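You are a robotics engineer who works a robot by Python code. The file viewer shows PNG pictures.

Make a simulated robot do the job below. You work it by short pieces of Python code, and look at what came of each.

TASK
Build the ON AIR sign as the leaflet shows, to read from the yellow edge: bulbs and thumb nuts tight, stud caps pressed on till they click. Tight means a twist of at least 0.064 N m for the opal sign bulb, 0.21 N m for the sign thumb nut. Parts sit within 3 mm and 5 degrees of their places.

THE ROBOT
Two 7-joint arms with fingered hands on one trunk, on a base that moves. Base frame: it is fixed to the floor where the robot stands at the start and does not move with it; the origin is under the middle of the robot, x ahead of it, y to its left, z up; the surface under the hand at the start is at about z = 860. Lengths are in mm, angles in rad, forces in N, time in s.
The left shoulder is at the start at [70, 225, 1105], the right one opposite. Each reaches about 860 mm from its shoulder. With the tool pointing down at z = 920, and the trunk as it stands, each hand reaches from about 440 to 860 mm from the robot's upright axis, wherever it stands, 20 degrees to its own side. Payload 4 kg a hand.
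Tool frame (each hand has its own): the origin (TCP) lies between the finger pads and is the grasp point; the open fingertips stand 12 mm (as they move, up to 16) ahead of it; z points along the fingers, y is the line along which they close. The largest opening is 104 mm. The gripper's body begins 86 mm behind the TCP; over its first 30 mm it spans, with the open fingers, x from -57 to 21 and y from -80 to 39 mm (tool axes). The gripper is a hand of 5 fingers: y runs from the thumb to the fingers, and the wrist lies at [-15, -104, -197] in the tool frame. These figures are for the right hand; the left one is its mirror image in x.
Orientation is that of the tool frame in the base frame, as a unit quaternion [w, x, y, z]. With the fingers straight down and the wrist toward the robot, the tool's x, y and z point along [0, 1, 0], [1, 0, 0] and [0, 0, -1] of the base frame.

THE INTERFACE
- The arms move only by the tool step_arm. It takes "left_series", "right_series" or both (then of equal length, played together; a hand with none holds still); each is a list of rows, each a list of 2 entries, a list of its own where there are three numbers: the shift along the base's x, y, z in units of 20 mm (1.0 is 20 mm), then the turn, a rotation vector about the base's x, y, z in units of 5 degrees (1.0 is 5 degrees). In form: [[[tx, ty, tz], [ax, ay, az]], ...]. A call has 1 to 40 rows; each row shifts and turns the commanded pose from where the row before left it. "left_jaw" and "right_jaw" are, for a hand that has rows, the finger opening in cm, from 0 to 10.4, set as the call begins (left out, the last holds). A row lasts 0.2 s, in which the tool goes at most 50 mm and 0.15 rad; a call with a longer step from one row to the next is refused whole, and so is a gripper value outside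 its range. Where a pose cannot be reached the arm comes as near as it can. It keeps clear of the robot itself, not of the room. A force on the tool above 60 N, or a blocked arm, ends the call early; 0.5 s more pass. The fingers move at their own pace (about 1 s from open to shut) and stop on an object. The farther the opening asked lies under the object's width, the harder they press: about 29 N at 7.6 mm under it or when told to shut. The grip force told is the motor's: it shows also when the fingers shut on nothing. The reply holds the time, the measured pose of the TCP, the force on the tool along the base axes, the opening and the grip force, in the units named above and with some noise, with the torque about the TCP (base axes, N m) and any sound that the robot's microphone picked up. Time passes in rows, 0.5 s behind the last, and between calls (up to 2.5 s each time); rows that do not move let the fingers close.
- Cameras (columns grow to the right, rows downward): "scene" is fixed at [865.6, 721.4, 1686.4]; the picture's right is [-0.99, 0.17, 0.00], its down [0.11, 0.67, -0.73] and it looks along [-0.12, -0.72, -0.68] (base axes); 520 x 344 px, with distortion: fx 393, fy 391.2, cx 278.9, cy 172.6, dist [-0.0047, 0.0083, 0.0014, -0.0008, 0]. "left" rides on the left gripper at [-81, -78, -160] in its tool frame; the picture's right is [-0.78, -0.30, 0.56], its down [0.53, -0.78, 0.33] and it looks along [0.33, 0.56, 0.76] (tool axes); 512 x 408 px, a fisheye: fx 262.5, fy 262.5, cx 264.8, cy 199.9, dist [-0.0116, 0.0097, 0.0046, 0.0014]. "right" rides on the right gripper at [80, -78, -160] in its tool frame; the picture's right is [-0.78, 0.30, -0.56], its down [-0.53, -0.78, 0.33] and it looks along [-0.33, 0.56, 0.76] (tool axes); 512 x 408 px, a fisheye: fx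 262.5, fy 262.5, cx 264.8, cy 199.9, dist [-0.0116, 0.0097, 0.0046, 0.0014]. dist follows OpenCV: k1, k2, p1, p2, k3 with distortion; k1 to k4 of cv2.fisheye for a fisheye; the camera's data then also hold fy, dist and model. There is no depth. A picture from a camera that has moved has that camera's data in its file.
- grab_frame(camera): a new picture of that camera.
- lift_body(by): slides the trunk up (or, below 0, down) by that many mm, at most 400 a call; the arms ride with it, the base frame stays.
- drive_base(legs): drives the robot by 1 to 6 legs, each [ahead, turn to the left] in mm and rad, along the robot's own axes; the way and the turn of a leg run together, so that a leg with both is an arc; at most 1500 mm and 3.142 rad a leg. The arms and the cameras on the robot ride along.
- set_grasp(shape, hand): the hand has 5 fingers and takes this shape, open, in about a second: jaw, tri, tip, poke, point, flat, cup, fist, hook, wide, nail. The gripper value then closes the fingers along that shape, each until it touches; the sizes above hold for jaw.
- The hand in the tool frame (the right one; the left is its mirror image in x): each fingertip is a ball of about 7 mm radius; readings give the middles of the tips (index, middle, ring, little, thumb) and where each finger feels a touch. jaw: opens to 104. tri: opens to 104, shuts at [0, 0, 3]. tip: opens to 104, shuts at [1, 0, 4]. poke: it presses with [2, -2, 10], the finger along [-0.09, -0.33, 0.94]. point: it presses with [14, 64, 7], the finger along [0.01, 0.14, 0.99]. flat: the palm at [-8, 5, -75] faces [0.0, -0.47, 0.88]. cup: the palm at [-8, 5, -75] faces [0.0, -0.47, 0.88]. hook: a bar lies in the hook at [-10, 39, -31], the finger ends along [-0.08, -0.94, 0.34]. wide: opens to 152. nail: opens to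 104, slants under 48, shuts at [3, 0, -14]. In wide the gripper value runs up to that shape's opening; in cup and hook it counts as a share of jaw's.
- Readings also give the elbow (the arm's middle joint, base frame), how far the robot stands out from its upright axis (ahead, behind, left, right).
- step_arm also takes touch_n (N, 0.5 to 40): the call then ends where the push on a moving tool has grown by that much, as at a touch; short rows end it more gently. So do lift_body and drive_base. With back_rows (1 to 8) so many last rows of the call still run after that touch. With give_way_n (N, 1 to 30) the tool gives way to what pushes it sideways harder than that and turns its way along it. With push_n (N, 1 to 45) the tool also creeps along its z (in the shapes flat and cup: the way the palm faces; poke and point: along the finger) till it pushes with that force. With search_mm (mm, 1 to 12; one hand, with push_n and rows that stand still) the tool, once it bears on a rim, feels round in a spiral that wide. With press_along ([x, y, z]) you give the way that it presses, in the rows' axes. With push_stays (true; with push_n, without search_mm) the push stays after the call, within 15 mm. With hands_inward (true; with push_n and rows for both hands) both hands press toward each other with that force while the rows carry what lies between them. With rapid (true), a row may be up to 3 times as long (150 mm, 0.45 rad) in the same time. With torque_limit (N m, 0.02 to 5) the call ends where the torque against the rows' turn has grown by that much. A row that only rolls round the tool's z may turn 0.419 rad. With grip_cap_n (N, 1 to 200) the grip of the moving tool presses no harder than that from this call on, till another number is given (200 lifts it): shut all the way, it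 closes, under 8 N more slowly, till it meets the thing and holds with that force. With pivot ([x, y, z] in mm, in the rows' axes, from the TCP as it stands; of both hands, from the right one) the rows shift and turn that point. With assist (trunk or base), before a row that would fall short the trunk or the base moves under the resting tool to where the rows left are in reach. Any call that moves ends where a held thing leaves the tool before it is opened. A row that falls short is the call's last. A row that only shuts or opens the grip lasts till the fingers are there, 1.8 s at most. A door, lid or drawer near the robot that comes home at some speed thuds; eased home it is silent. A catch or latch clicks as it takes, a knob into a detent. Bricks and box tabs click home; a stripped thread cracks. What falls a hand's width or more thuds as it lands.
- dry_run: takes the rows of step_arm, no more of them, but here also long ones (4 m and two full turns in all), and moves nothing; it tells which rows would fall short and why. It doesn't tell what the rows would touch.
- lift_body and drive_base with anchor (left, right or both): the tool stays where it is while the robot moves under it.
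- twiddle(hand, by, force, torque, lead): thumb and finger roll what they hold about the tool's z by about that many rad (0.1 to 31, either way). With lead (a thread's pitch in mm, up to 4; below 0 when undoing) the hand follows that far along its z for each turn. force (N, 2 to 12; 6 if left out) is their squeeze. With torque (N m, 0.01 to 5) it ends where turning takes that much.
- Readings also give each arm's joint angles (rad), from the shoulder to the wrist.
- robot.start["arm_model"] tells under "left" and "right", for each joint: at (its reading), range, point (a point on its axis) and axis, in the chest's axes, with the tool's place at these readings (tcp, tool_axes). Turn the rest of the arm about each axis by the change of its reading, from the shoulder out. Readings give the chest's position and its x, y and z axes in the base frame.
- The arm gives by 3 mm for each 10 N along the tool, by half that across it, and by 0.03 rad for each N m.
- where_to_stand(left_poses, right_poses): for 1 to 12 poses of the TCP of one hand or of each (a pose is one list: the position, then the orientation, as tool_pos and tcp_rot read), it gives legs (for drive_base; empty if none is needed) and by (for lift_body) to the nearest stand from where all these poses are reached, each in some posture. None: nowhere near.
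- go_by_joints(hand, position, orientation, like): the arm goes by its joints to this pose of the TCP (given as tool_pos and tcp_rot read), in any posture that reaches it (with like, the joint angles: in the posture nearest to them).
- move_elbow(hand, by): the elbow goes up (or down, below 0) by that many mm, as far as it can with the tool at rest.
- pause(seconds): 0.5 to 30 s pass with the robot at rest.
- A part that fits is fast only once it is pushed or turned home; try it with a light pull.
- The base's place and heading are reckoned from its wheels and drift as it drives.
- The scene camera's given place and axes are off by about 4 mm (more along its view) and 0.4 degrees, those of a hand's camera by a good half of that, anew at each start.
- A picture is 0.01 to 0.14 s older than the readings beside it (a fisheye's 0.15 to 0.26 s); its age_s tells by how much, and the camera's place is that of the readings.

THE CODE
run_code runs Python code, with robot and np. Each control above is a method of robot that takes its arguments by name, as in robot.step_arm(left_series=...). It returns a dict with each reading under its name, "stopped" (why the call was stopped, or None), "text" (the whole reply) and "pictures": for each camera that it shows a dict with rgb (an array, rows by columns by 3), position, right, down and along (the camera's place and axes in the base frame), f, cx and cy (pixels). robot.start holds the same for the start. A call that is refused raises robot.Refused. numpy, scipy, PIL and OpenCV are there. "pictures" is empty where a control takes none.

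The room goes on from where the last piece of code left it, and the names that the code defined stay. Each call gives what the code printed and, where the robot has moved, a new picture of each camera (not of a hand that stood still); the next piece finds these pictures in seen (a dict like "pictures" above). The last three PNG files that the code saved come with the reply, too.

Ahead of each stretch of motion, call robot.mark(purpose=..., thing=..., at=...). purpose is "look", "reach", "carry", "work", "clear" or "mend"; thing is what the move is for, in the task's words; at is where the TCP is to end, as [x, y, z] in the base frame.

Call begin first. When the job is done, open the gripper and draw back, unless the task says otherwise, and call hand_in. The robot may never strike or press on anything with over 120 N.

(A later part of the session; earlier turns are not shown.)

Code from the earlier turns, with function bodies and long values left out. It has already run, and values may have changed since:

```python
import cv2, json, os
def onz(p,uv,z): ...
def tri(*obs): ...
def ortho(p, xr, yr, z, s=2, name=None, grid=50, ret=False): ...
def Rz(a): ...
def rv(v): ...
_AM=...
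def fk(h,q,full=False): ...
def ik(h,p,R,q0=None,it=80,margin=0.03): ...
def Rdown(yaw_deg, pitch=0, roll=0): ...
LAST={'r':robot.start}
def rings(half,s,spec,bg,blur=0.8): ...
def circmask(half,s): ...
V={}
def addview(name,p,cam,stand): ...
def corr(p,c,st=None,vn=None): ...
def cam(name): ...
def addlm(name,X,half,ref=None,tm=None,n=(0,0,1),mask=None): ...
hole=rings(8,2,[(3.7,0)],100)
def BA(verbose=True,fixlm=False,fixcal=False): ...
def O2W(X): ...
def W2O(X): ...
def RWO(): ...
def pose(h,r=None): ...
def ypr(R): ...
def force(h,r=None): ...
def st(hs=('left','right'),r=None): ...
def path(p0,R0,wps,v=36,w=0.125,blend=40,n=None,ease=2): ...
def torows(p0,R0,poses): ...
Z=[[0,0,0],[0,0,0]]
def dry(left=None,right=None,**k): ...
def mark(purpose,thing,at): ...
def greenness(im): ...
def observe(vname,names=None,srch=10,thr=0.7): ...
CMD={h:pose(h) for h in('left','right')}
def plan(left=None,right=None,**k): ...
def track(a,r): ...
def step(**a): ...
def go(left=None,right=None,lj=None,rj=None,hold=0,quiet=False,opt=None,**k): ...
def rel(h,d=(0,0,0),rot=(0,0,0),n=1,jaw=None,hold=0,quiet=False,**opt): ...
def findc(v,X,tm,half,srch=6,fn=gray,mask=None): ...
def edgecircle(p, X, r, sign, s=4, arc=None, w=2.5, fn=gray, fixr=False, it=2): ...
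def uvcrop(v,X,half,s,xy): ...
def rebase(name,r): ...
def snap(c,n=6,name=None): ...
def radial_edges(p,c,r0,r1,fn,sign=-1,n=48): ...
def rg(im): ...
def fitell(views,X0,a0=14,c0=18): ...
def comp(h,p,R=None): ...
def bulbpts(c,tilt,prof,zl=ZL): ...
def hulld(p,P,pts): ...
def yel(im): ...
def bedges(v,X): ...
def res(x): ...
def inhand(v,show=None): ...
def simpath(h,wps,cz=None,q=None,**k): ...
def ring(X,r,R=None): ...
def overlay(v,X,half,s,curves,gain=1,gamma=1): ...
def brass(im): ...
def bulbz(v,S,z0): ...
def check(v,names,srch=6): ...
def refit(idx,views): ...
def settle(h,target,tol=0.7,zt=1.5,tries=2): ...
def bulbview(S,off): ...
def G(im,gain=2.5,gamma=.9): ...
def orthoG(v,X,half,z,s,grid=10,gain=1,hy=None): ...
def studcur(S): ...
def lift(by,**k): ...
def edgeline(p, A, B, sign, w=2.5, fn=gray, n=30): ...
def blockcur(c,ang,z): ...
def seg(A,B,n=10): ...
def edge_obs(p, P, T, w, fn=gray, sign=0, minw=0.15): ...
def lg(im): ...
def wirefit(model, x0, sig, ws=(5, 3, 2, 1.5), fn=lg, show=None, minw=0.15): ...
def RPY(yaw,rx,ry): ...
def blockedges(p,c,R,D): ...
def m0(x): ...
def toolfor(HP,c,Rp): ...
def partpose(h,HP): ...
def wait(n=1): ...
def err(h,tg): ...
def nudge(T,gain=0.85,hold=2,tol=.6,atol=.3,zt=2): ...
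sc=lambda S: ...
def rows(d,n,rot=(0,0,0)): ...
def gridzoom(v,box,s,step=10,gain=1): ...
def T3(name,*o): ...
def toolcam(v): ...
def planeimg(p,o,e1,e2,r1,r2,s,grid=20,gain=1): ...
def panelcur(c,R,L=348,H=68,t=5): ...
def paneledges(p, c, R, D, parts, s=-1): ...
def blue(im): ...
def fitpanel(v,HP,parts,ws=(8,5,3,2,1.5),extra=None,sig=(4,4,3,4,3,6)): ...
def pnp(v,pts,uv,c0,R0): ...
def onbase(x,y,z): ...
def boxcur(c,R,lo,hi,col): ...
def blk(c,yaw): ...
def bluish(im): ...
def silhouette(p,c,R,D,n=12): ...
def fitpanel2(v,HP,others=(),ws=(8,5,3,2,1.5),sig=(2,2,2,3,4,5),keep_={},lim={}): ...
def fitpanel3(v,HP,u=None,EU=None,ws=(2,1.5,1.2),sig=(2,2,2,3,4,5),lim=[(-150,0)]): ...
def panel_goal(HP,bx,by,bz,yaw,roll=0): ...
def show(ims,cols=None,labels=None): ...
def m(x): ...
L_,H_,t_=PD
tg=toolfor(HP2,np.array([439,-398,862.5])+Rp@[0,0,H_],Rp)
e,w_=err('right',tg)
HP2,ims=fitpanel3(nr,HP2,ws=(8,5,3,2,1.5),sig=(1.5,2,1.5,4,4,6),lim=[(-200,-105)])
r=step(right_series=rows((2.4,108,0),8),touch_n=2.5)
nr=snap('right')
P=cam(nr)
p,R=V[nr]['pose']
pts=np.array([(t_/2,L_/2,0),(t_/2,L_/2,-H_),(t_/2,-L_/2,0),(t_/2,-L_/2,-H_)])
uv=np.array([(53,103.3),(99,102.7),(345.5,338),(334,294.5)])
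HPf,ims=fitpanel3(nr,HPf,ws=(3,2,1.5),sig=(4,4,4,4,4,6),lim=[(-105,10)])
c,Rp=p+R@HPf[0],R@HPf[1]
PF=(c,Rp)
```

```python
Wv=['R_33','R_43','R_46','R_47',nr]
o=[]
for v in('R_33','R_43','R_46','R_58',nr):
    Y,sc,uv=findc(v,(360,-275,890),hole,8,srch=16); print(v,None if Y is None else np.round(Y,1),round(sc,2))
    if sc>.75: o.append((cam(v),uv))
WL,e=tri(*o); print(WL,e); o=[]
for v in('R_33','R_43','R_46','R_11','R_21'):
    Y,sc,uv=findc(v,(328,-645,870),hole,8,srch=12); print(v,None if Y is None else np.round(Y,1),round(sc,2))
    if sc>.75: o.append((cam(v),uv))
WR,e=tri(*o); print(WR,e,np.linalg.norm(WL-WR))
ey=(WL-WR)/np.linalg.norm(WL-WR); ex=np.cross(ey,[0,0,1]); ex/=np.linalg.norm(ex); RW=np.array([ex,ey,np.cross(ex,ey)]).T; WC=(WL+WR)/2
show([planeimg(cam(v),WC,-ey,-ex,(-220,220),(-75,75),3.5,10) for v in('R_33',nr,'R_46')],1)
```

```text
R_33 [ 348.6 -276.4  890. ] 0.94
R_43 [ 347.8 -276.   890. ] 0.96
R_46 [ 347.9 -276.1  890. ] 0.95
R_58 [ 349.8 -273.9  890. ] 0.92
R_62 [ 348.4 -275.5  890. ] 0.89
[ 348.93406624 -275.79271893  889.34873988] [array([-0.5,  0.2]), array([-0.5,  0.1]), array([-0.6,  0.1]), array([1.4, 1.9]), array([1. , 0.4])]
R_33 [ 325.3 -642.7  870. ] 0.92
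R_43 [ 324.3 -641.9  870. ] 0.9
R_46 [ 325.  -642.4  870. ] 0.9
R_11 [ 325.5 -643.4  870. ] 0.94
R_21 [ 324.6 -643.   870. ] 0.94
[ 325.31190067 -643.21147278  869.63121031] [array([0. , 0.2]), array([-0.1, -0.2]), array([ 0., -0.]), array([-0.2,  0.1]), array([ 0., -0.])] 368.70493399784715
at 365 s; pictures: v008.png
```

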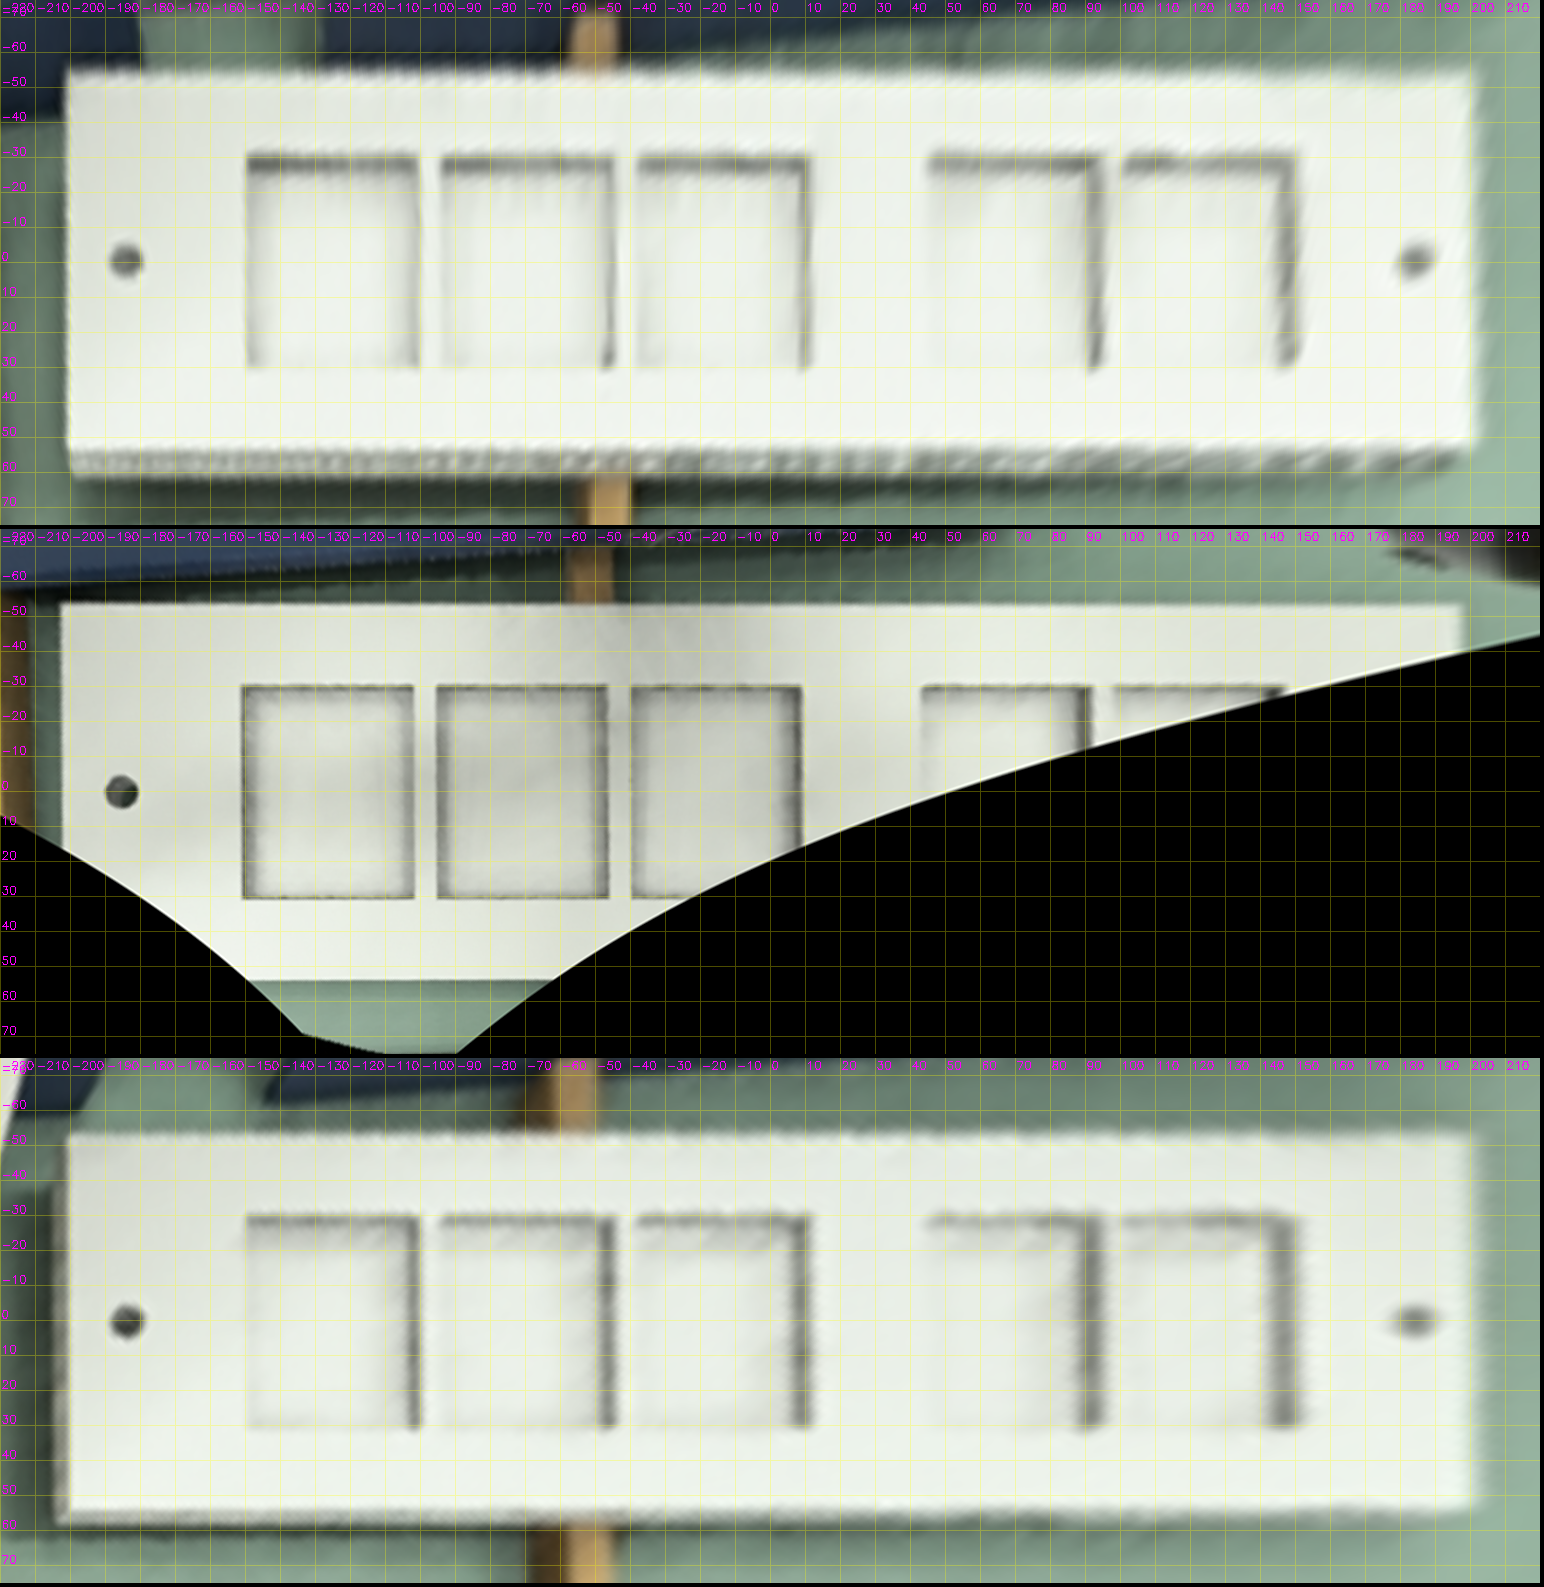

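```python
mark('mend','white tray, to make room for the side panel',(213,-449,895))
RD8=Rdown(-3.6,-8)
w=[((405,-422,935),Rdown(7,16,2)),((330,-435,945),Rdown(0,4))]
go(right=w,v=20,quiet=True)
w=[((275,-447,935),RD8),((272,-446,906),RD8)]
go(right=w,v=18,rj=100,hold=2); print(LAST['r']['right_fingertips'])
nr=snap('right'); p,R=pose('right'); tips=p+np.array(LAST['r']['right_fingertips'])@R.T; print(np.round(tips,1))
show([overlay(nr,(330,-450,880),80,5,[(ring(np.r_[t[:2],879],5),(255,0,0)) for t in tips[:3]])])
```

```text
right p [ 270.1 -447.1  905.6] ypr [-3.5 -8.1  0. ] F [-0.6  0.1 -0.3] T [-0.01 -0.01  0.  ] gap 97.2 grip 0.1 elb [ -53. -587. 1250.] q [ 1.75  0.8  -2.17  1.45 -1.8   0.74 -2.27]
  stopped: None | clock: 368.9 | left_mean force: [0.09, 0.66, 0.08] | right_mean force: [-0.17, 0.23, -0.44] | right joints allow a turn about the tool's z of: [1.92, -0.349] | chest z 1216.1
[[6.5, 55.9, 4.6], [-11.5, 56.5, 5.1], [-27.6, 56.8, 0.0], [-43.0, 56.5, -17.5], [-0.5, -58.6, 1.9]]
[[ 325.1 -444.   893.2]
 [ 324.5 -462.   892.6]
 [ 324.5 -478.1  897.6]
 [ 325.8 -493.6  914.9]
 [ 211.9 -444.1  912. ]]
at 369 s; pictures: scene, right, v009.png
```

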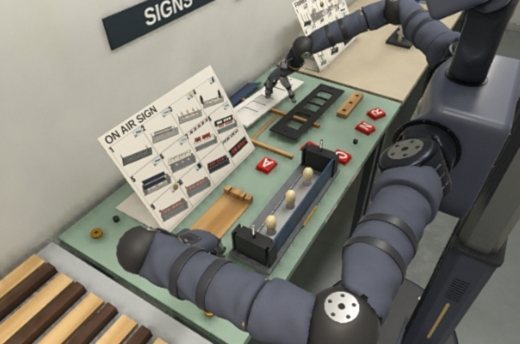

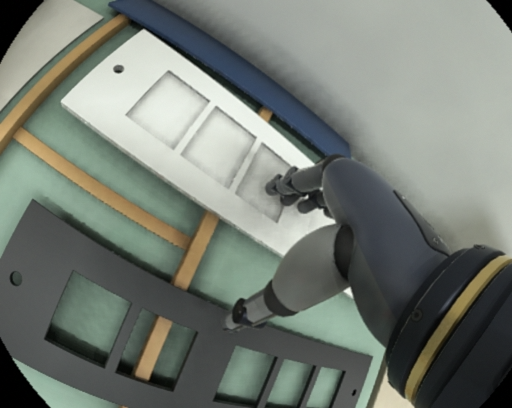

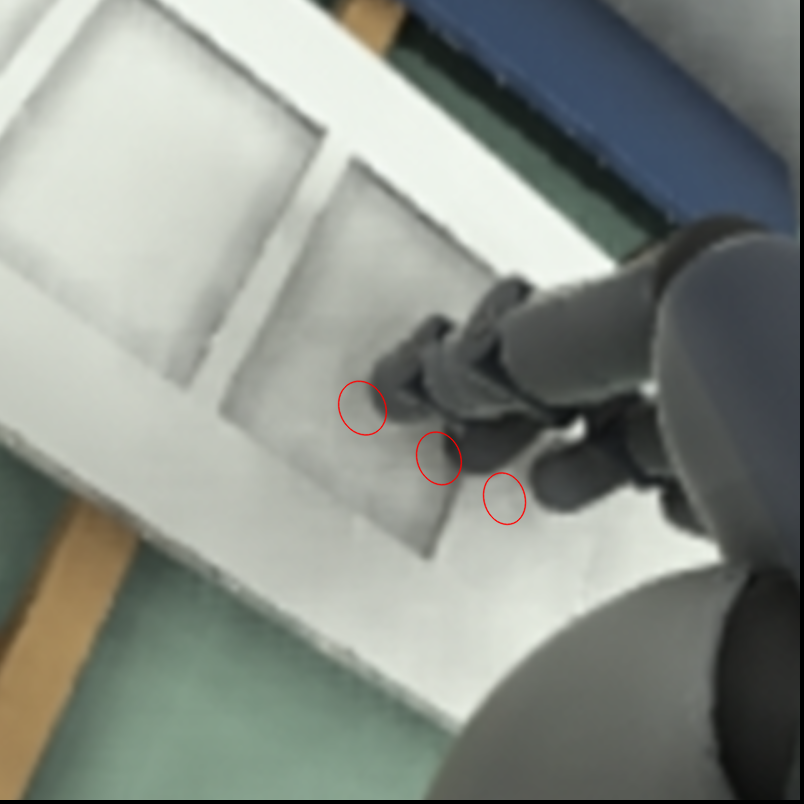

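```python
r=step(right_series=rows((-3,2.5,-3),1)+rows((0,0,-12),5),touch_n=2); st('right')
r=step(right_series=rows((-53,3,0),11),touch_n=10); st('right')
nr=snap('right')
show([ortho(cam(nr),(200,500),(-690,-170),880,2.4,grid=20)])
```

```text
right p [ 268.  -444.5  895.1] ypr [-3.5 -8.   0. ] F [-0.3 -0.5 -0.2] T [ 0.01 -0.02  0.01] gap 96.9 grip 0.1 elb [ -56. -589. 1244.] q [ 1.73  0.8  -2.18  1.45 -1.83  0.73 -2.24]
  stopped: stopped in row 6 (right hand): the force on the tool changed by as much as was asked; the commanded pose now lies on the row's line, as far along as the tool got | clock: 370.6 | right_touch: [-, [-7.1, 58.4, 10.9], -, -, -] | right joints allow a turn about the tool's z of: [1.92, -0.349] | stopped in row 6 (right hand): the force on the tool changed by as much as was asked; the commanded pose now lies on the row's line, as far along as the tool got | chest z 1216.1
right p [ 212.8 -442.7  897. ] ypr [-3.6 -7.8  0. ] F [1.7 0.3 3.2] T [-0.04 -0.15 -0.03] gap 97.1 grip 0.1 elb [ -92. -617. 1238.] q [ 1.75  0.95 -2.15  1.71 -2.01  0.81 -2.09]
  stopped: None | clock: 373.3 | right_touch: [[6.6, 53.7, 9.0], [-11.1, 56.9, 10.2], -, -, -] | right joints allow a turn about the tool's z of: [2.618, -0.349] | chest z 1213.2
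at 373 s; pictures: scene, right, v010.png
```

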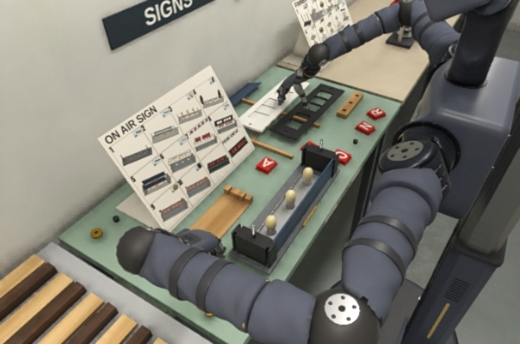

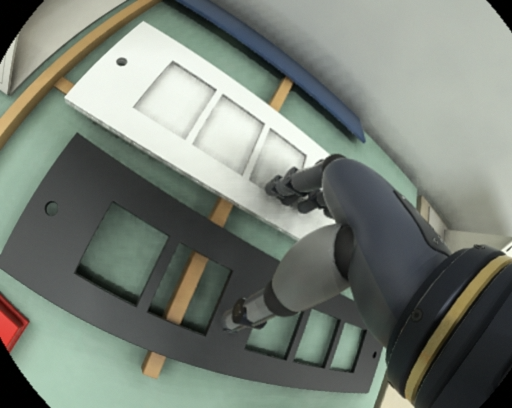

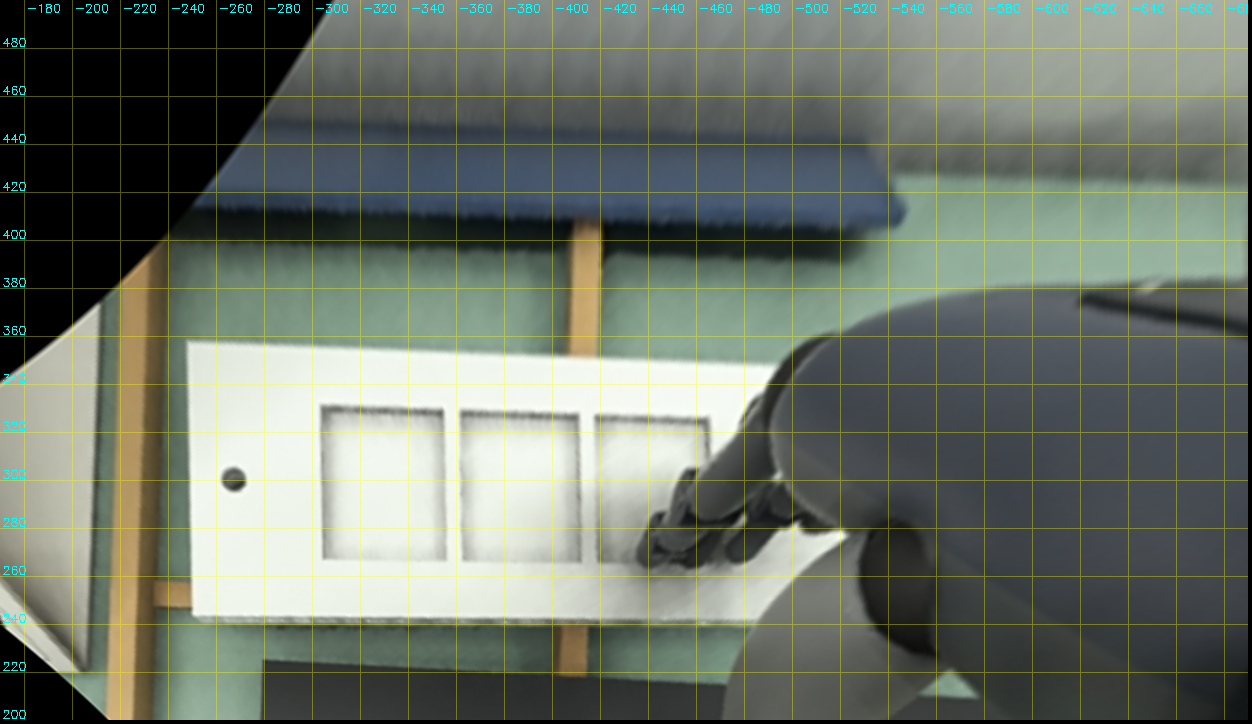

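```python
mark('mend','side panel',(330,-350,897))
RD8=Rdown(-1,-8); p0=CMD['right'][0]
go(right=[((p0[0]+4,p0[1],925),),((370,-373,925),RD8),((375,-372,907),RD8)],v=24,blend=15,hold=1,quiet=True)
r=step(right_series=rows((0,0,-16),6),touch_n=2); st('right')
r=step(right_series=[Z]*3+rows((-22,11,0),9),push_n=4,press_along=[0,0,-1]); st('right')
nr=snap('right')
show([ortho(cam(nr),(300,500),(-600,-170),878,2.8,grid=20)])
```

```text
right p [ 374.5 -373.2  897.3] ypr [-1.1 -8.1 -0. ] F [ 0.6 -0.1 -0.1] T [-0.01 -0.02  0.02] gap 96.4 grip 0.1 elb [  15. -479. 1194.] q [ 1.54  0.42 -1.94  0.84 -1.59  0.81 -2.6 ]
  stopped: stopped in row 6 (right hand): the force on the tool changed by as much as was asked; the commanded pose now lies on the row's line, as far along as the tool got | clock: 378.2 | right_touch: [-, [-6.8, 59.6, 11.6], -, -, -] | right joints allow a turn about the tool's z of: [0.873, -0.175] | stopped in row 6 (right hand): the force on the tool changed by as much as was asked; the commanded pose now lies on the row's line, as far along as the tool got | chest z 1213.2
right p [ 352.3 -363.1  894.6] ypr [-1.2 -8.   0. ] F [ 0.9 -0.7  0.1] T [0.03 0.01 0.03] gap 97.4 grip 0.0 elb [   9. -495. 1208.] q [ 1.58  0.48 -1.99  1.03 -1.68  0.8  -2.44]
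  stopped: None | clock: 381.1 | right joints allow a turn about the tool's z of: [1.222, -0.175] | chest z 1213.2
at 381 s; pictures: scene, right, v011.png
```

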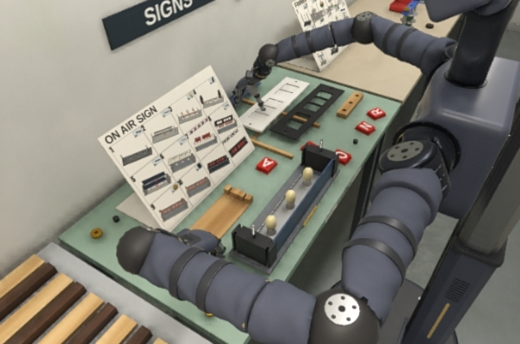

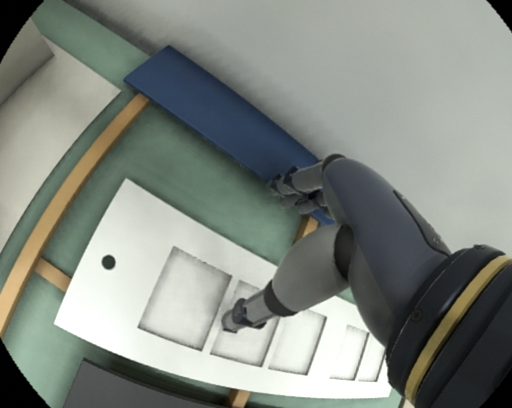

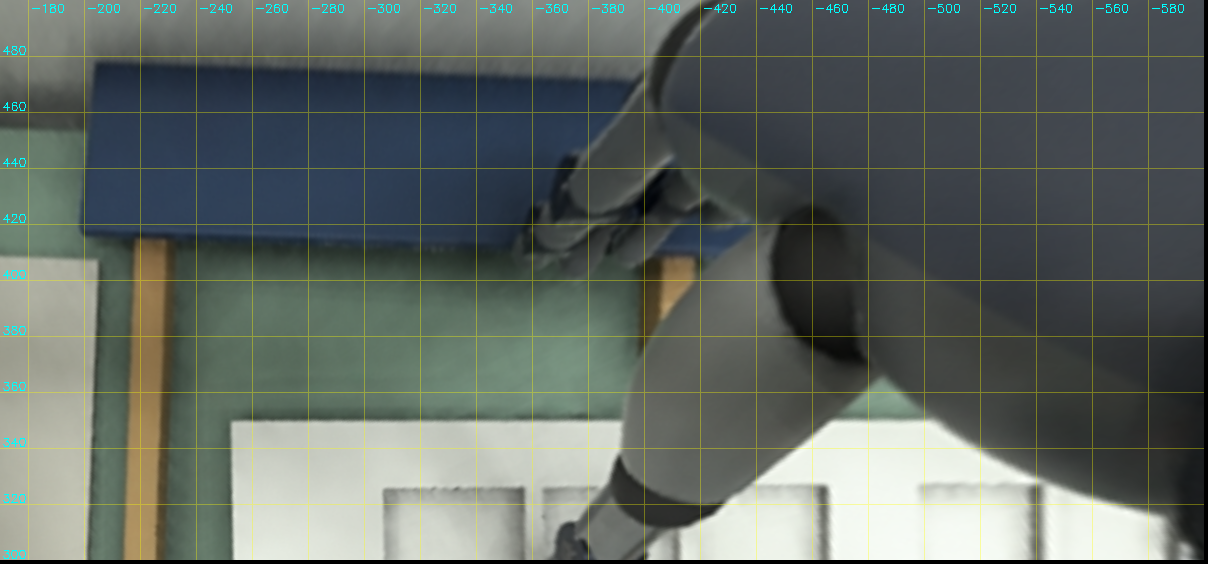

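```python
print(LAST['r']['text'])
p,R=V[nr]['pose']; HPf=(R.T@(PF[0]+[-3,2,0]-p),R.T@PF[1])
HPf,ims=fitpanel3(nr,HPf,ws=(5,3,2,1.5),sig=(4,4,2,4,4,6),lim=[(-200,15)])
c,Rp=p+R@HPf[0],R@HPf[1]
for nm,q in(('near L',(0,L_/2,0)),('near R',(0,-L_/2,0)),('far L',(0,L_/2,-H_)),('far R',(0,-L_/2,-H_))): print(nm,np.round(c+Rp@q,1))
show(ims+[gridzoom(nr,(100,20,220,130),6,gain=1.4)])
```

```text
clock: 381.1
left_tool_pos: [923.3, 254.6, 1000.8]
left_tcp_rot: [0.003, 0.942, -0.335, -0.001]
left_contact_force: [0.3, 0.2, -1.0]
left_ft_torque: [-0.02, -0.01, -0.02]
left_finger_gap: 51.5
left_gripper_force: 0.1
left_shape: jaw
left_fingertips: [[-4.7, 33.6, 4.1], [11.7, 32.2, 3.0], [26.9, 32.9, 0.5], [42.2, 36.4, -12.7], [-0.3, -34.5, 2.7]]
left_joint angles: [1.037, 1.628, -1.114, 1.614, 2.248, -1.504, -1.611]
left_elbow: [750.0, 508.5, 1223.1]
right_tool_pos: [739.7, -499.0, 894.6]
right_tcp_rot: [-0.063, 0.906, 0.418, -0.029]
right_contact_force: [0.3, -1.1, 0.1]
right_ft_torque: [0.03, -0.01, 0.03]
right_finger_gap: 97.4
right_gripper_force: 0.0
right_shape: jaw
right_fingertips: [[5.7, 52.1, 4.8], [-10.6, 57.0, 3.6], [-27.6, 56.8, 0.0], [-43.0, 56.5, -17.5], [-0.5, -58.6, 1.9]]
right_joint angles: [1.576, 0.476, -1.99, 1.026, -1.682, 0.799, -2.442]
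right_elbow: [390.3, -383.4, 1208.3]
right joints allow a turn about the tool's z of: [1.222, -0.175]
trunk travel left (down, up): [-708.0, 232.0]
robot x, y, heading: [337.1, 131.4, -0.697]
stands out: [794.0, 270.0, 632.0, 437.0]
chest position: [337.2, 129.7, 1213.2]
chest axes: [[0.7651, -0.644, 0.0], [0.644, 0.7651, -0.0002], [0.0002, 0.0002, 1.0]]
panel [ 410.8 -376.   880.4] yaw,tiltY,rollX [ -8.25 -73.88   8.36] sd [0.93 2.04 1.91 0.53 0.81 0.45]
 bottom L [ 476.8 -201.6  868.7] bottom R [ 475.5 -549.3  854.7] TCP off plane -2.9
near L [ 411.4 -202.1  887.4]
near R [ 410.1 -549.8  873.3]
far L [ 476.8 -201.6  868.7]
far R [ 475.5 -549.3  854.7]
at 381 s; pictures: v012.png
```

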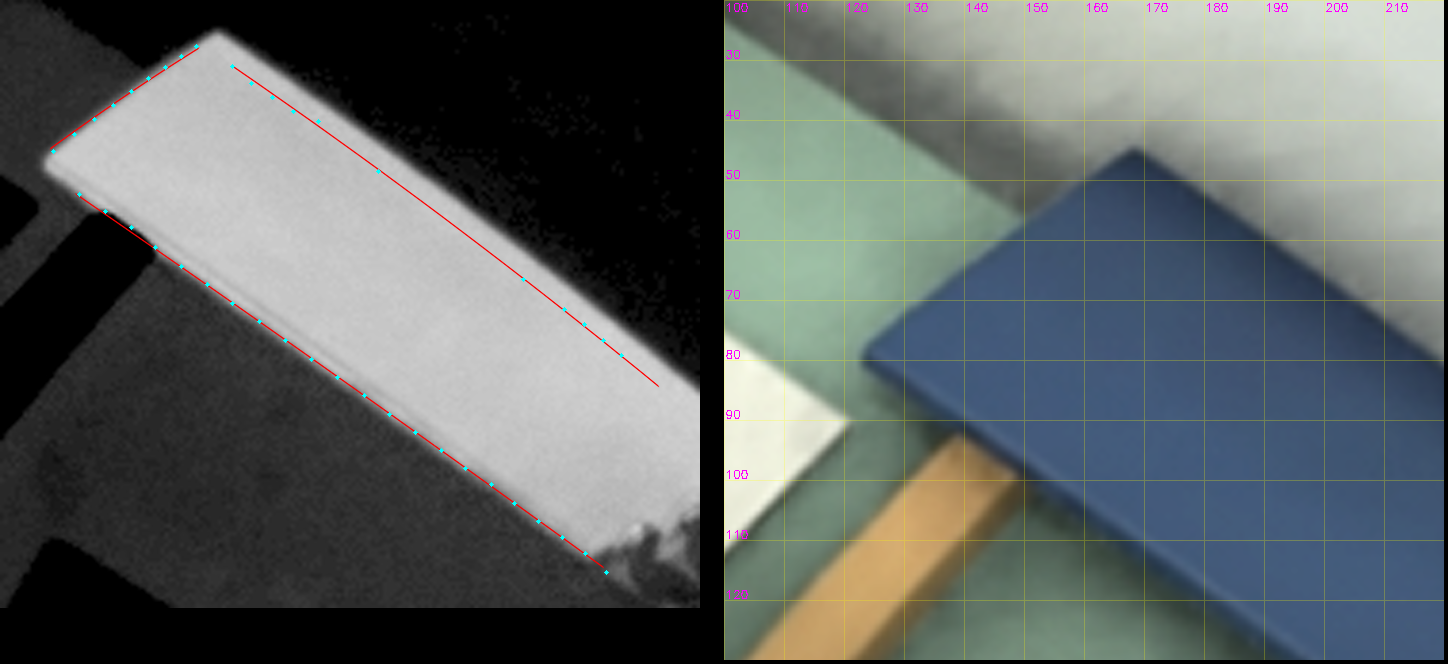

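```python
c,Rp=pnp(nr,[(t_/2,L_/2,0),(t_/2,L_/2,-H_),(-t_/2,L_/2,0)],[(124,77.7),(168.3,44.4),(122.5,80.5)],PF[0]+[-3,0,0],PF[1])
HPf=(R.T@(c-p),R.T@Rp)
HPf,ims=fitpanel3(nr,HPf,ws=(8,5,3,2,1.5),sig=(4,3,2,3,2,6),lim=[(-200,15)])
c,Rp=p+R@HPf[0],R@HPf[1]
for nm,q in(('near L',(0,L_/2,0)),('near R',(0,-L_/2,0)),('far L',(0,L_/2,-H_)),('far R',(0,-L_/2,-H_))): print(nm,np.round(c+Rp@q,1))
print('rail tops',[np.round(tri((cam('R_52'),np.array(a)),(cam('R_59'),np.array(b)))[0],1) for a,b in(((79,215.5),(118,191.5)),((88.5,226),(128,201)))])
print('table rear',np.round(onz(cam(nr),(110,30.3),860.4),1),np.round(onz(cam(nr),(149,56),860.4),1))
show(ims)
```

```text
[-0.2 -0.4 -0.  -0.   0.2  0.4]
panel [ 412.8 -373.8  876.5] yaw,tiltY,rollX [ -6.51 -81.35   5.25] sd [0.75 1.27 1.79 0.31 0.41 0.43]
 bottom L [ 484.  -201.2  868.7] bottom R [ 476.  -549.1  863.9] TCP off plane 8.6
near L [ 416.8 -199.8  878.9]
near R [ 408.8 -547.7  874.1]
far L [ 484.  -201.2  868.7]
far R [ 476.  -549.1  863.9]
rail tops [array([ 429.7, -410.4,  867.9]), array([ 418.5, -424.6,  878.3])]
table rear [ 469.5 -136.3  860.4] [ 467.5 -192.2  860.4]
at 381 s; pictures: v013.png
```

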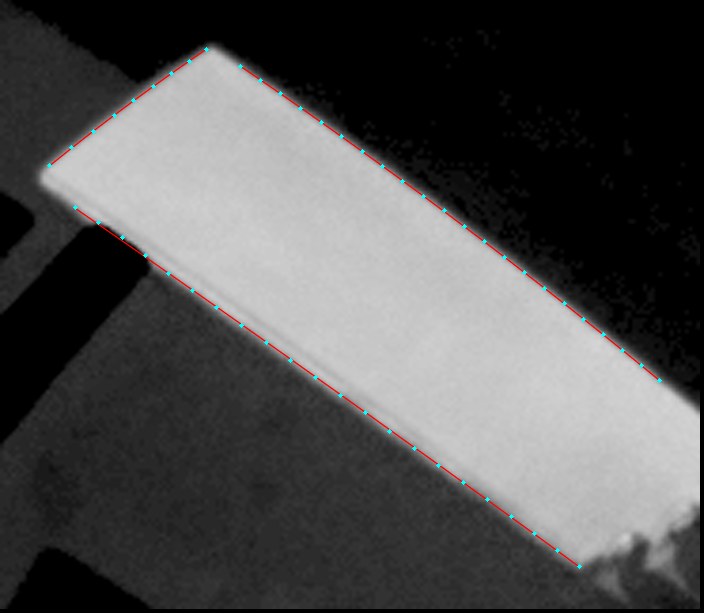

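```python
p0=CMD['right'][0]
go(right=[((p0[0]-2,p0[1],912),),((391,-372,912),RD8),((391,-372,903),RD8)],v=12,blend=6,hold=2,quiet=True)
nr=snap('right'); p,R=V[nr]['pose']; HPf=(R.T@(c-p),R.T@Rp)
HPf,ims=fitpanel3(nr,HPf,ws=(10,6,3,2,1.5),sig=(4,3,2,3,2,8),lim=[(-200,15)]); c,Rp=p+R@HPf[0],R@HPf[1]; PF=(c,Rp); n0=nr
r=step(right_series=rows((0,0,-18),7),touch_n=2); st('right')
r=step(right_series=[Z]*8,push_n=8,press_along=[0,0,-1],push_stays=False); st('right'); print(r['right_fingertips'])
nr=snap('right')
show([ortho(cam(v),(380,500),(-440,-170),878,3.5,grid=20) for v in(n0,nr)],1)
```

```text
panel [ 420.3 -370.4  874.9] yaw,tiltY,rollX [ -2.4  -70.57   1.11] sd [0.5  1.39 1.73 0.3  0.46 0.47]
 bottom L [ 488.5 -197.8  853.4] bottom R [ 480.2 -545.7  851.2] TCP off plane 17.6
right p [ 391.6 -370.6  892.2] ypr [-0.7 -8.   0. ] F [0.7 0.1 0.7] T [0.01 0.01 0.  ] gap 96.3 grip 0.0 elb [  23. -453. 1183.] q [ 1.49  0.34 -1.89  0.67 -1.54  0.82 -2.73]
  stopped: stopped in row 7 (right hand): the force on the tool changed by as much as was asked; the commanded pose now lies on the row's line, as far along as the tool got | clock: 385.1 | right_touch: [-, [-7.2, 60.2, 12.1], -, -, -] | right joints allow a turn about the tool's z of: [0.698, 0.0] | stopped in row 7 (right hand): the force on the tool changed by as much as was asked; the commanded pose now lies on the row's line, as far along as the tool got | chest z 1213.2
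right p [ 393.4 -369.2  889.3] ypr [-0.8 -6.9 -0.1] F [ 0.8 -0.8  8.2] T [-0.09 -0.5  -0.04] gap 97.2 grip 0.0 elb [  23. -455. 1180.] q [ 1.48  0.34 -1.9   0.67 -1.56  0.8  -2.72]
  stopped: None | clock: 387.4 | left_mean force: [0.16, 0.1, 0.14] | right_mean force: [-0.22, -0.43, 6.42] | right_touch: [-, [-8.8, 60.9, 12.2], -, -, -] | right joints allow a turn about the tool's z of: [0.698, 0.0] | chest z 1212.7
[[5.9, 57.4, 3.1], [-10.9, 58.7, 3.4], [-27.6, 56.8, 0.0], [-43.0, 56.5, -17.5], [-0.5, -58.6, 1.9]]
at 387 s; pictures: scene, right, v014.png
```

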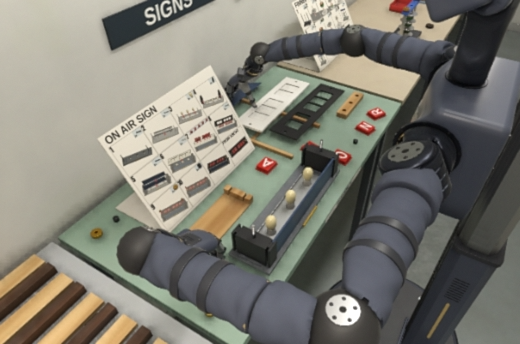

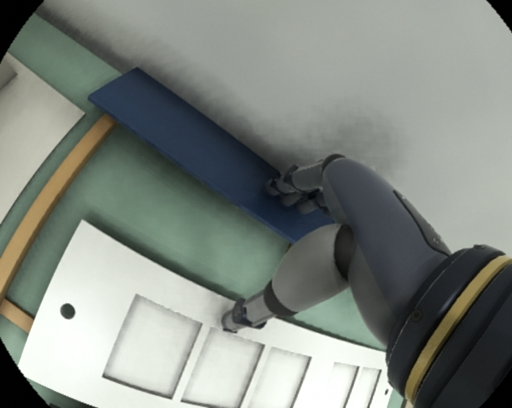

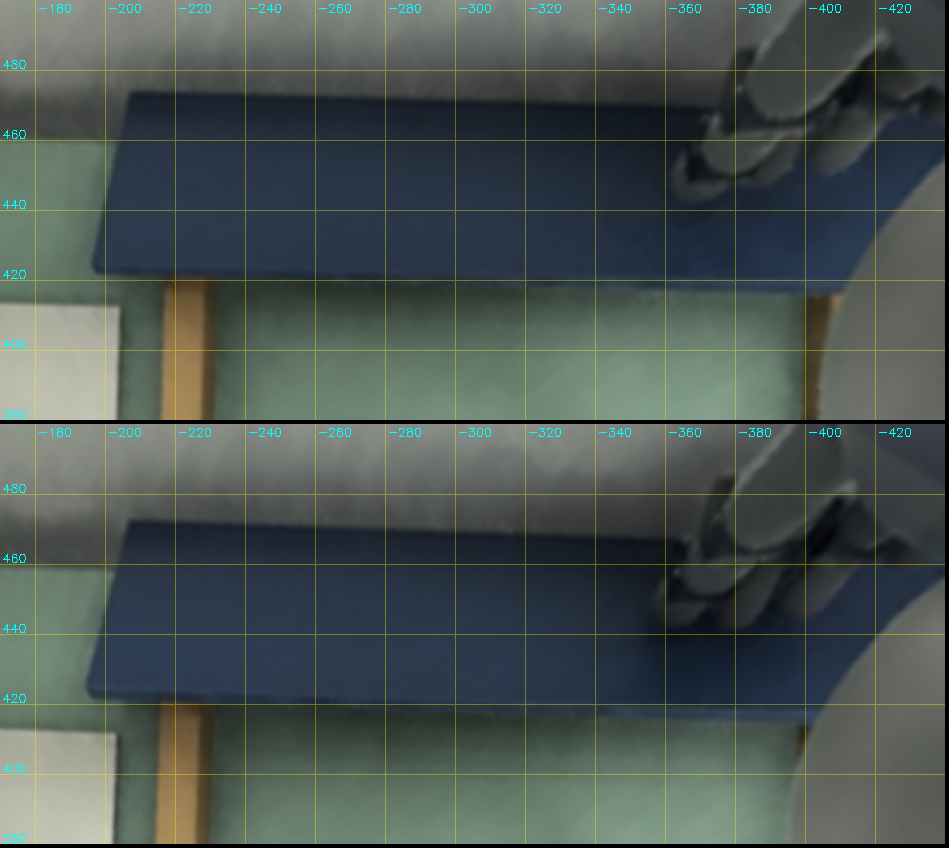

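```python
n1=nr
r=step(right_series=[Z]*2+rows((-14,0,3.5),10),push_n=8,press_along=[0,0,-1]); st('right'); print(r['right_fingertips'])
nr=snap('right')
show([ortho(cam(v),(380,500),(-440,-170),878,3.5,grid=20) for v in(n1,nr)],1)
```

```text
right p [ 382.7 -370.   893.1] ypr [-0.5 -6.2 -0. ] F [ 7.8  0.9 10.3] T [-0.08 -0.69  0.08] gap 97.1 grip 0.0 elb [  18. -475. 1188.] q [ 1.52  0.4  -1.93  0.82 -1.61  0.78 -2.62]
  stopped: None | clock: 390.3 | right_touch: [[5.8, 55.2, 9.8], [-9.4, 61.2, 11.1], -, -, -] | right joints allow a turn about the tool's z of: [0.873, -0.175] | chest z 1212.3
[[6.0, 56.4, 3.5], [-10.9, 58.7, 3.4], [-27.6, 56.8, 0.0], [-43.0, 56.5, -17.5], [-0.5, -58.6, 1.9]]
at 390 s; pictures: scene, right, v015.png
```

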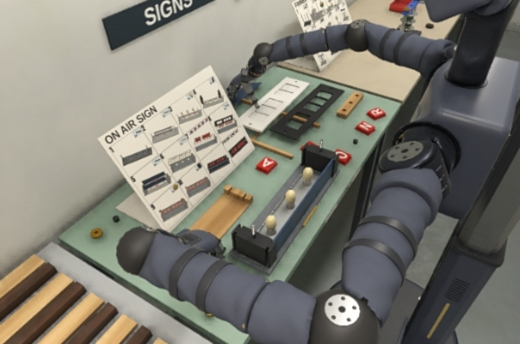

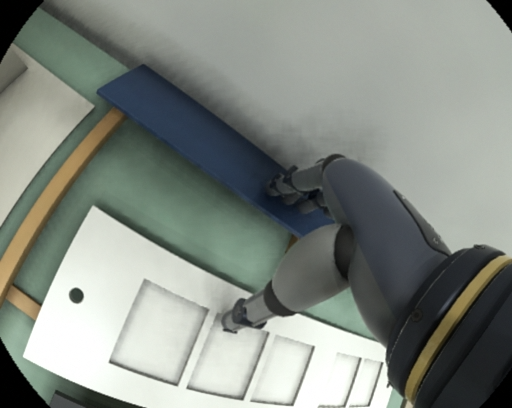

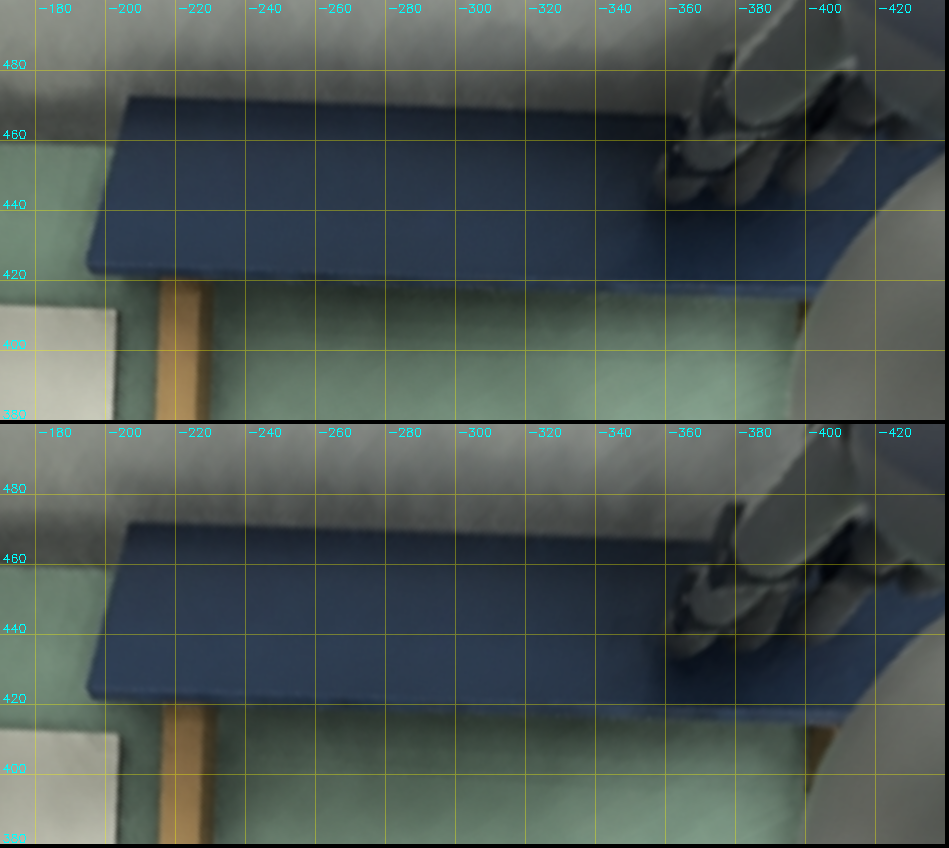

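```python
RW40=Rdown(-1.5,40)@Rz(np.radians(-9)); print('panel length in tool',np.round(RW40.T@Rz(np.radians(-1.5))@[0,1,0],3),np.round(ypr(RW40),1))
th=np.array([0,-18.7,3.3])
def atthumb(X,R=RW40): return (np.array(X,float)-R@th,R)
p0=CMD['right'][0]
w=[((p0[0]-2,p0[1],915),),((375,-385,945),Rdown(2,12,2)),atthumb((398,-394,905)),atthumb((398,-394,876))]
for q in([24,-50,-60],[0,-50,-60],[84,-85,-169],[-15,-104,-197],[6,18,4],[-28,19,0],[-43,21,-12],[6,53,-17],[-28,53,-19]): print(q,np.round(atthumb((398,-394,868))[0]+RW40@q),np.round(atthumb((430,-394,868))[0]+RW40@q))
dry(right=w+[atthumb((398,-394,868)),atthumb((430,-394,868))],blend=10)
```

```text
panel length in tool [0.988 0.156 0.   ] [10.2 39.4 -7.5]
[24, -50, -60] [ 331. -373.  894.] [ 363. -373.  894.]
[0, -50, -60] [ 334. -397.  897.] [ 366. -397.  897.]
[84, -85, -169] [ 229. -317.  949.] [ 261. -317.  949.]
[-15, -104, -197] [ 206. -417.  969.] [ 238. -417.  969.]
[6, 18, 4] [ 426. -383.  890.] [ 458. -383.  890.]
[-28, 19, 0] [ 427. -417.  897.] [ 459. -417.  897.]
[-43, 21, -12] [ 422. -431.  909.] [ 454. -431.  909.]
[6, 53, -17] [ 439. -378.  928.] [ 471. -378.  928.]
[-28, 53, -19] [ 441. -412.  933.] [ 473. -412.  933.]
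11 rows: right hand would fall short: row 7, 8, 9 (row 7: joint 5 at its end (1 is at the shoulder); short by 4.0 mm and 0.052 rad; another posture of the arm reaches the last pose; with assist the robot looks for a place from which the rows are in reach)
right fingertips at the last pose, as now bent (base frame): [[830.0, -593.0, 904.0], [822.0, -608.0, 907.0], [810.0, -620.0, 911.0], [792.0, -624.0, 926.0], [747.0, -552.0, 836.0]]
at 390 s; pictures: scene
```

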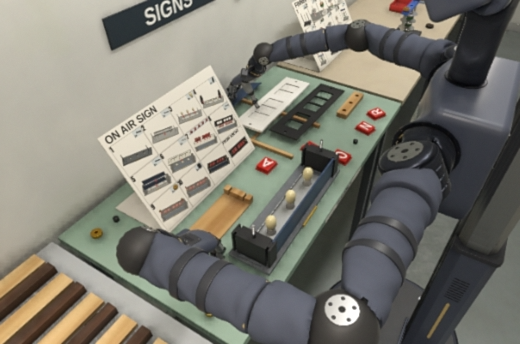

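```python
def sols(h,tp,cz=None,n=60,seed=0):
    r=LAST['r']; Cx=RWO().T@np.array(r['chest axes']).T; Cp=O2W(r['chest position'])
    if cz: Cp[2]=cz
    rng=np.random.default_rng(seed); m=_AM[h]; out=[]
    for i in range(n):
        q,e,a=ik(h,Cx.T@(tp[0]-Cp),Cx.T@tp[1],rng.uniform(m['rng'][:,0]*.8,m['rng'][:,1]*.8),margin=.08)
        if e<.5 and a<.005: out.append((q,Cx@fk(h,q,True)[2][3]+Cp))
    return out
print(LAST['r']['right_joint angles'])
for cz in(1213,1100):
    S_=sols('right',atthumb((415,-394,868)),cz,80); S_=[s for s in S_ if s[0][2]<0.3 and s[0][0]>0]; S_.sort(key=lambda s:(s[0][5]>0,s[1][2]))
    print(cz)
    for q,e in S_[::max(1,len(S_)//16)]: print('  ',np.round(q,2),np.round(e))
```

```text
[1.517, 0.405, -1.929, 0.815, -1.614, 0.777, -2.616]
1213
   [ 0.61  0.05  0.1   1.06  0.51 -0.39 -0.64] [ -85. -379.  955.]
   [ 0.62  0.01  0.18  1.06  0.53 -0.42 -0.75] [ -84. -365.  956.]
   [ 0.61  0.12 -0.02  1.06  0.47 -0.36 -0.47] [ -87. -398.  956.]
   [ 0.61  0.17 -0.11  1.06  0.42 -0.34 -0.33] [ -88. -412.  958.]
   [ 0.62  0.2  -0.16  1.06  0.39 -0.32 -0.24] [ -88. -421.  961.]
   [ 0.63  0.27 -0.29  1.06  0.29 -0.3  -0.01] [ -87. -440.  967.]
   [ 0.64  0.28 -0.31  1.06  0.27 -0.29  0.04] [ -87. -444.  968.]
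   [ 0.66  0.32 -0.41  1.06  0.18 -0.28  0.22] [ -86. -457.  975.]
   [ 0.69  0.39 -0.56  1.06  0.03 -0.27  0.52] [ -82. -476.  987.]
   [ 0.74  0.45 -0.71  1.06 -0.12 -0.28  0.8 ] [ -77. -492. 1001.]
   [ 0.74  0.46 -0.72  1.06 -0.13 -0.28  0.82] [ -77. -493. 1002.]
   [ 0.78  0.49 -0.81  1.06 -0.21 -0.29  0.98] [ -74. -501. 1011.]
   [ 0.82  0.52 -0.93  1.06 -0.3  -0.3   1.17] [ -69. -510. 1023.]
   [ 0.92  0.57 -1.15  1.06 -0.42 -0.34  1.48] [ -59. -522. 1046.]
   [ 0.94  0.58 -1.19  1.06 -0.44 -0.34  1.53] [ -57. -524. 1051.]
   [ 1.02  0.6  -1.36  1.06 -0.5  -0.38  1.72] [ -49. -529. 1070.]
   [ 1.15  0.61 -1.62  1.06 -0.54 -0.43  1.97] [ -36. -532. 1097.]
   [ 1.29  0.58 -1.91  1.06 -0.55 -0.5   2.21] [ -21. -526. 1128.]
   [ 1.5   0.47 -2.4   1.06 -0.49 -0.62  2.59] [   6. -496. 1177.]
   [ 0.62  0.2  -0.17  1.06 -2.76  0.32  2.92] [ -88. -422.  961.]
   [ 0.62  0.2  -0.17  1.06 -2.76  0.32  2.92] [ -88. -422.  961.]
   [ 0.88  0.55 -1.04  1.06  2.77  0.32 -1.8 ] [ -64. -517. 1035.]
   [ 0.91  0.57 -1.13  1.06  2.73  0.33 -1.69] [ -60. -521. 1044.]
1100
   [ 0.69  0.06  0.09  1.3   0.3  -0.68 -0.39] [ -66. -381.  859.]
   [ 0.69  0.04  0.11  1.3   0.29 -0.69 -0.42] [ -65. -376.  860.]
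   [ 0.7  -0.    0.18  1.3   0.29 -0.7  -0.49] [ -63. -361.  861.]
   [ 0.69  0.15 -0.04  1.3   0.3  -0.65 -0.24] [ -69. -409.  861.]
   [ 0.7   0.26 -0.2   1.3   0.3  -0.62 -0.05] [ -71. -442.  869.]
   [ 0.71  0.31 -0.26  1.3   0.29 -0.61  0.04] [ -71. -455.  874.]
   [ 0.72  0.32 -0.28  1.3   0.29 -0.6   0.06] [ -71. -458.  876.]
   [ 0.73  0.35 -0.33  1.3   0.28 -0.59  0.12] [ -71. -467.  880.]
   [ 0.74  0.38 -0.38  1.3   0.28 -0.58  0.18] [ -71. -476.  885.]
   [ 0.84  0.54 -0.67  1.3   0.22 -0.54  0.53] [ -67. -518.  919.]
   [ 1.03  0.67 -1.06  1.3   0.11 -0.5   0.96] [ -58. -551.  970.]
   [ 1.09  0.7  -1.18  1.3   0.08 -0.49  1.09] [ -55. -556.  986.]
   [ 1.17  0.72 -1.32  1.3   0.04 -0.49  1.23] [ -51. -561. 1004.]
   [ 1.23  0.72 -1.42  1.3   0.01 -0.49  1.33] [ -48. -563. 1017.]
   [ 1.24  0.72 -1.43  1.3   0.   -0.49  1.34] [ -47. -563. 1018.]
   [ 1.35  0.73 -1.62  1.3  -0.05 -0.49  1.52] [ -41. -564. 1042.]
   [ 1.49  0.71 -1.86  1.3  -0.12 -0.5   1.77] [ -33. -560. 1073.]
   [ 1.78  0.56 -2.42  1.3  -0.25 -0.56  2.35] [ -10. -524. 1145.]
at 390 s; pictures: none, as the robot has not moved
```

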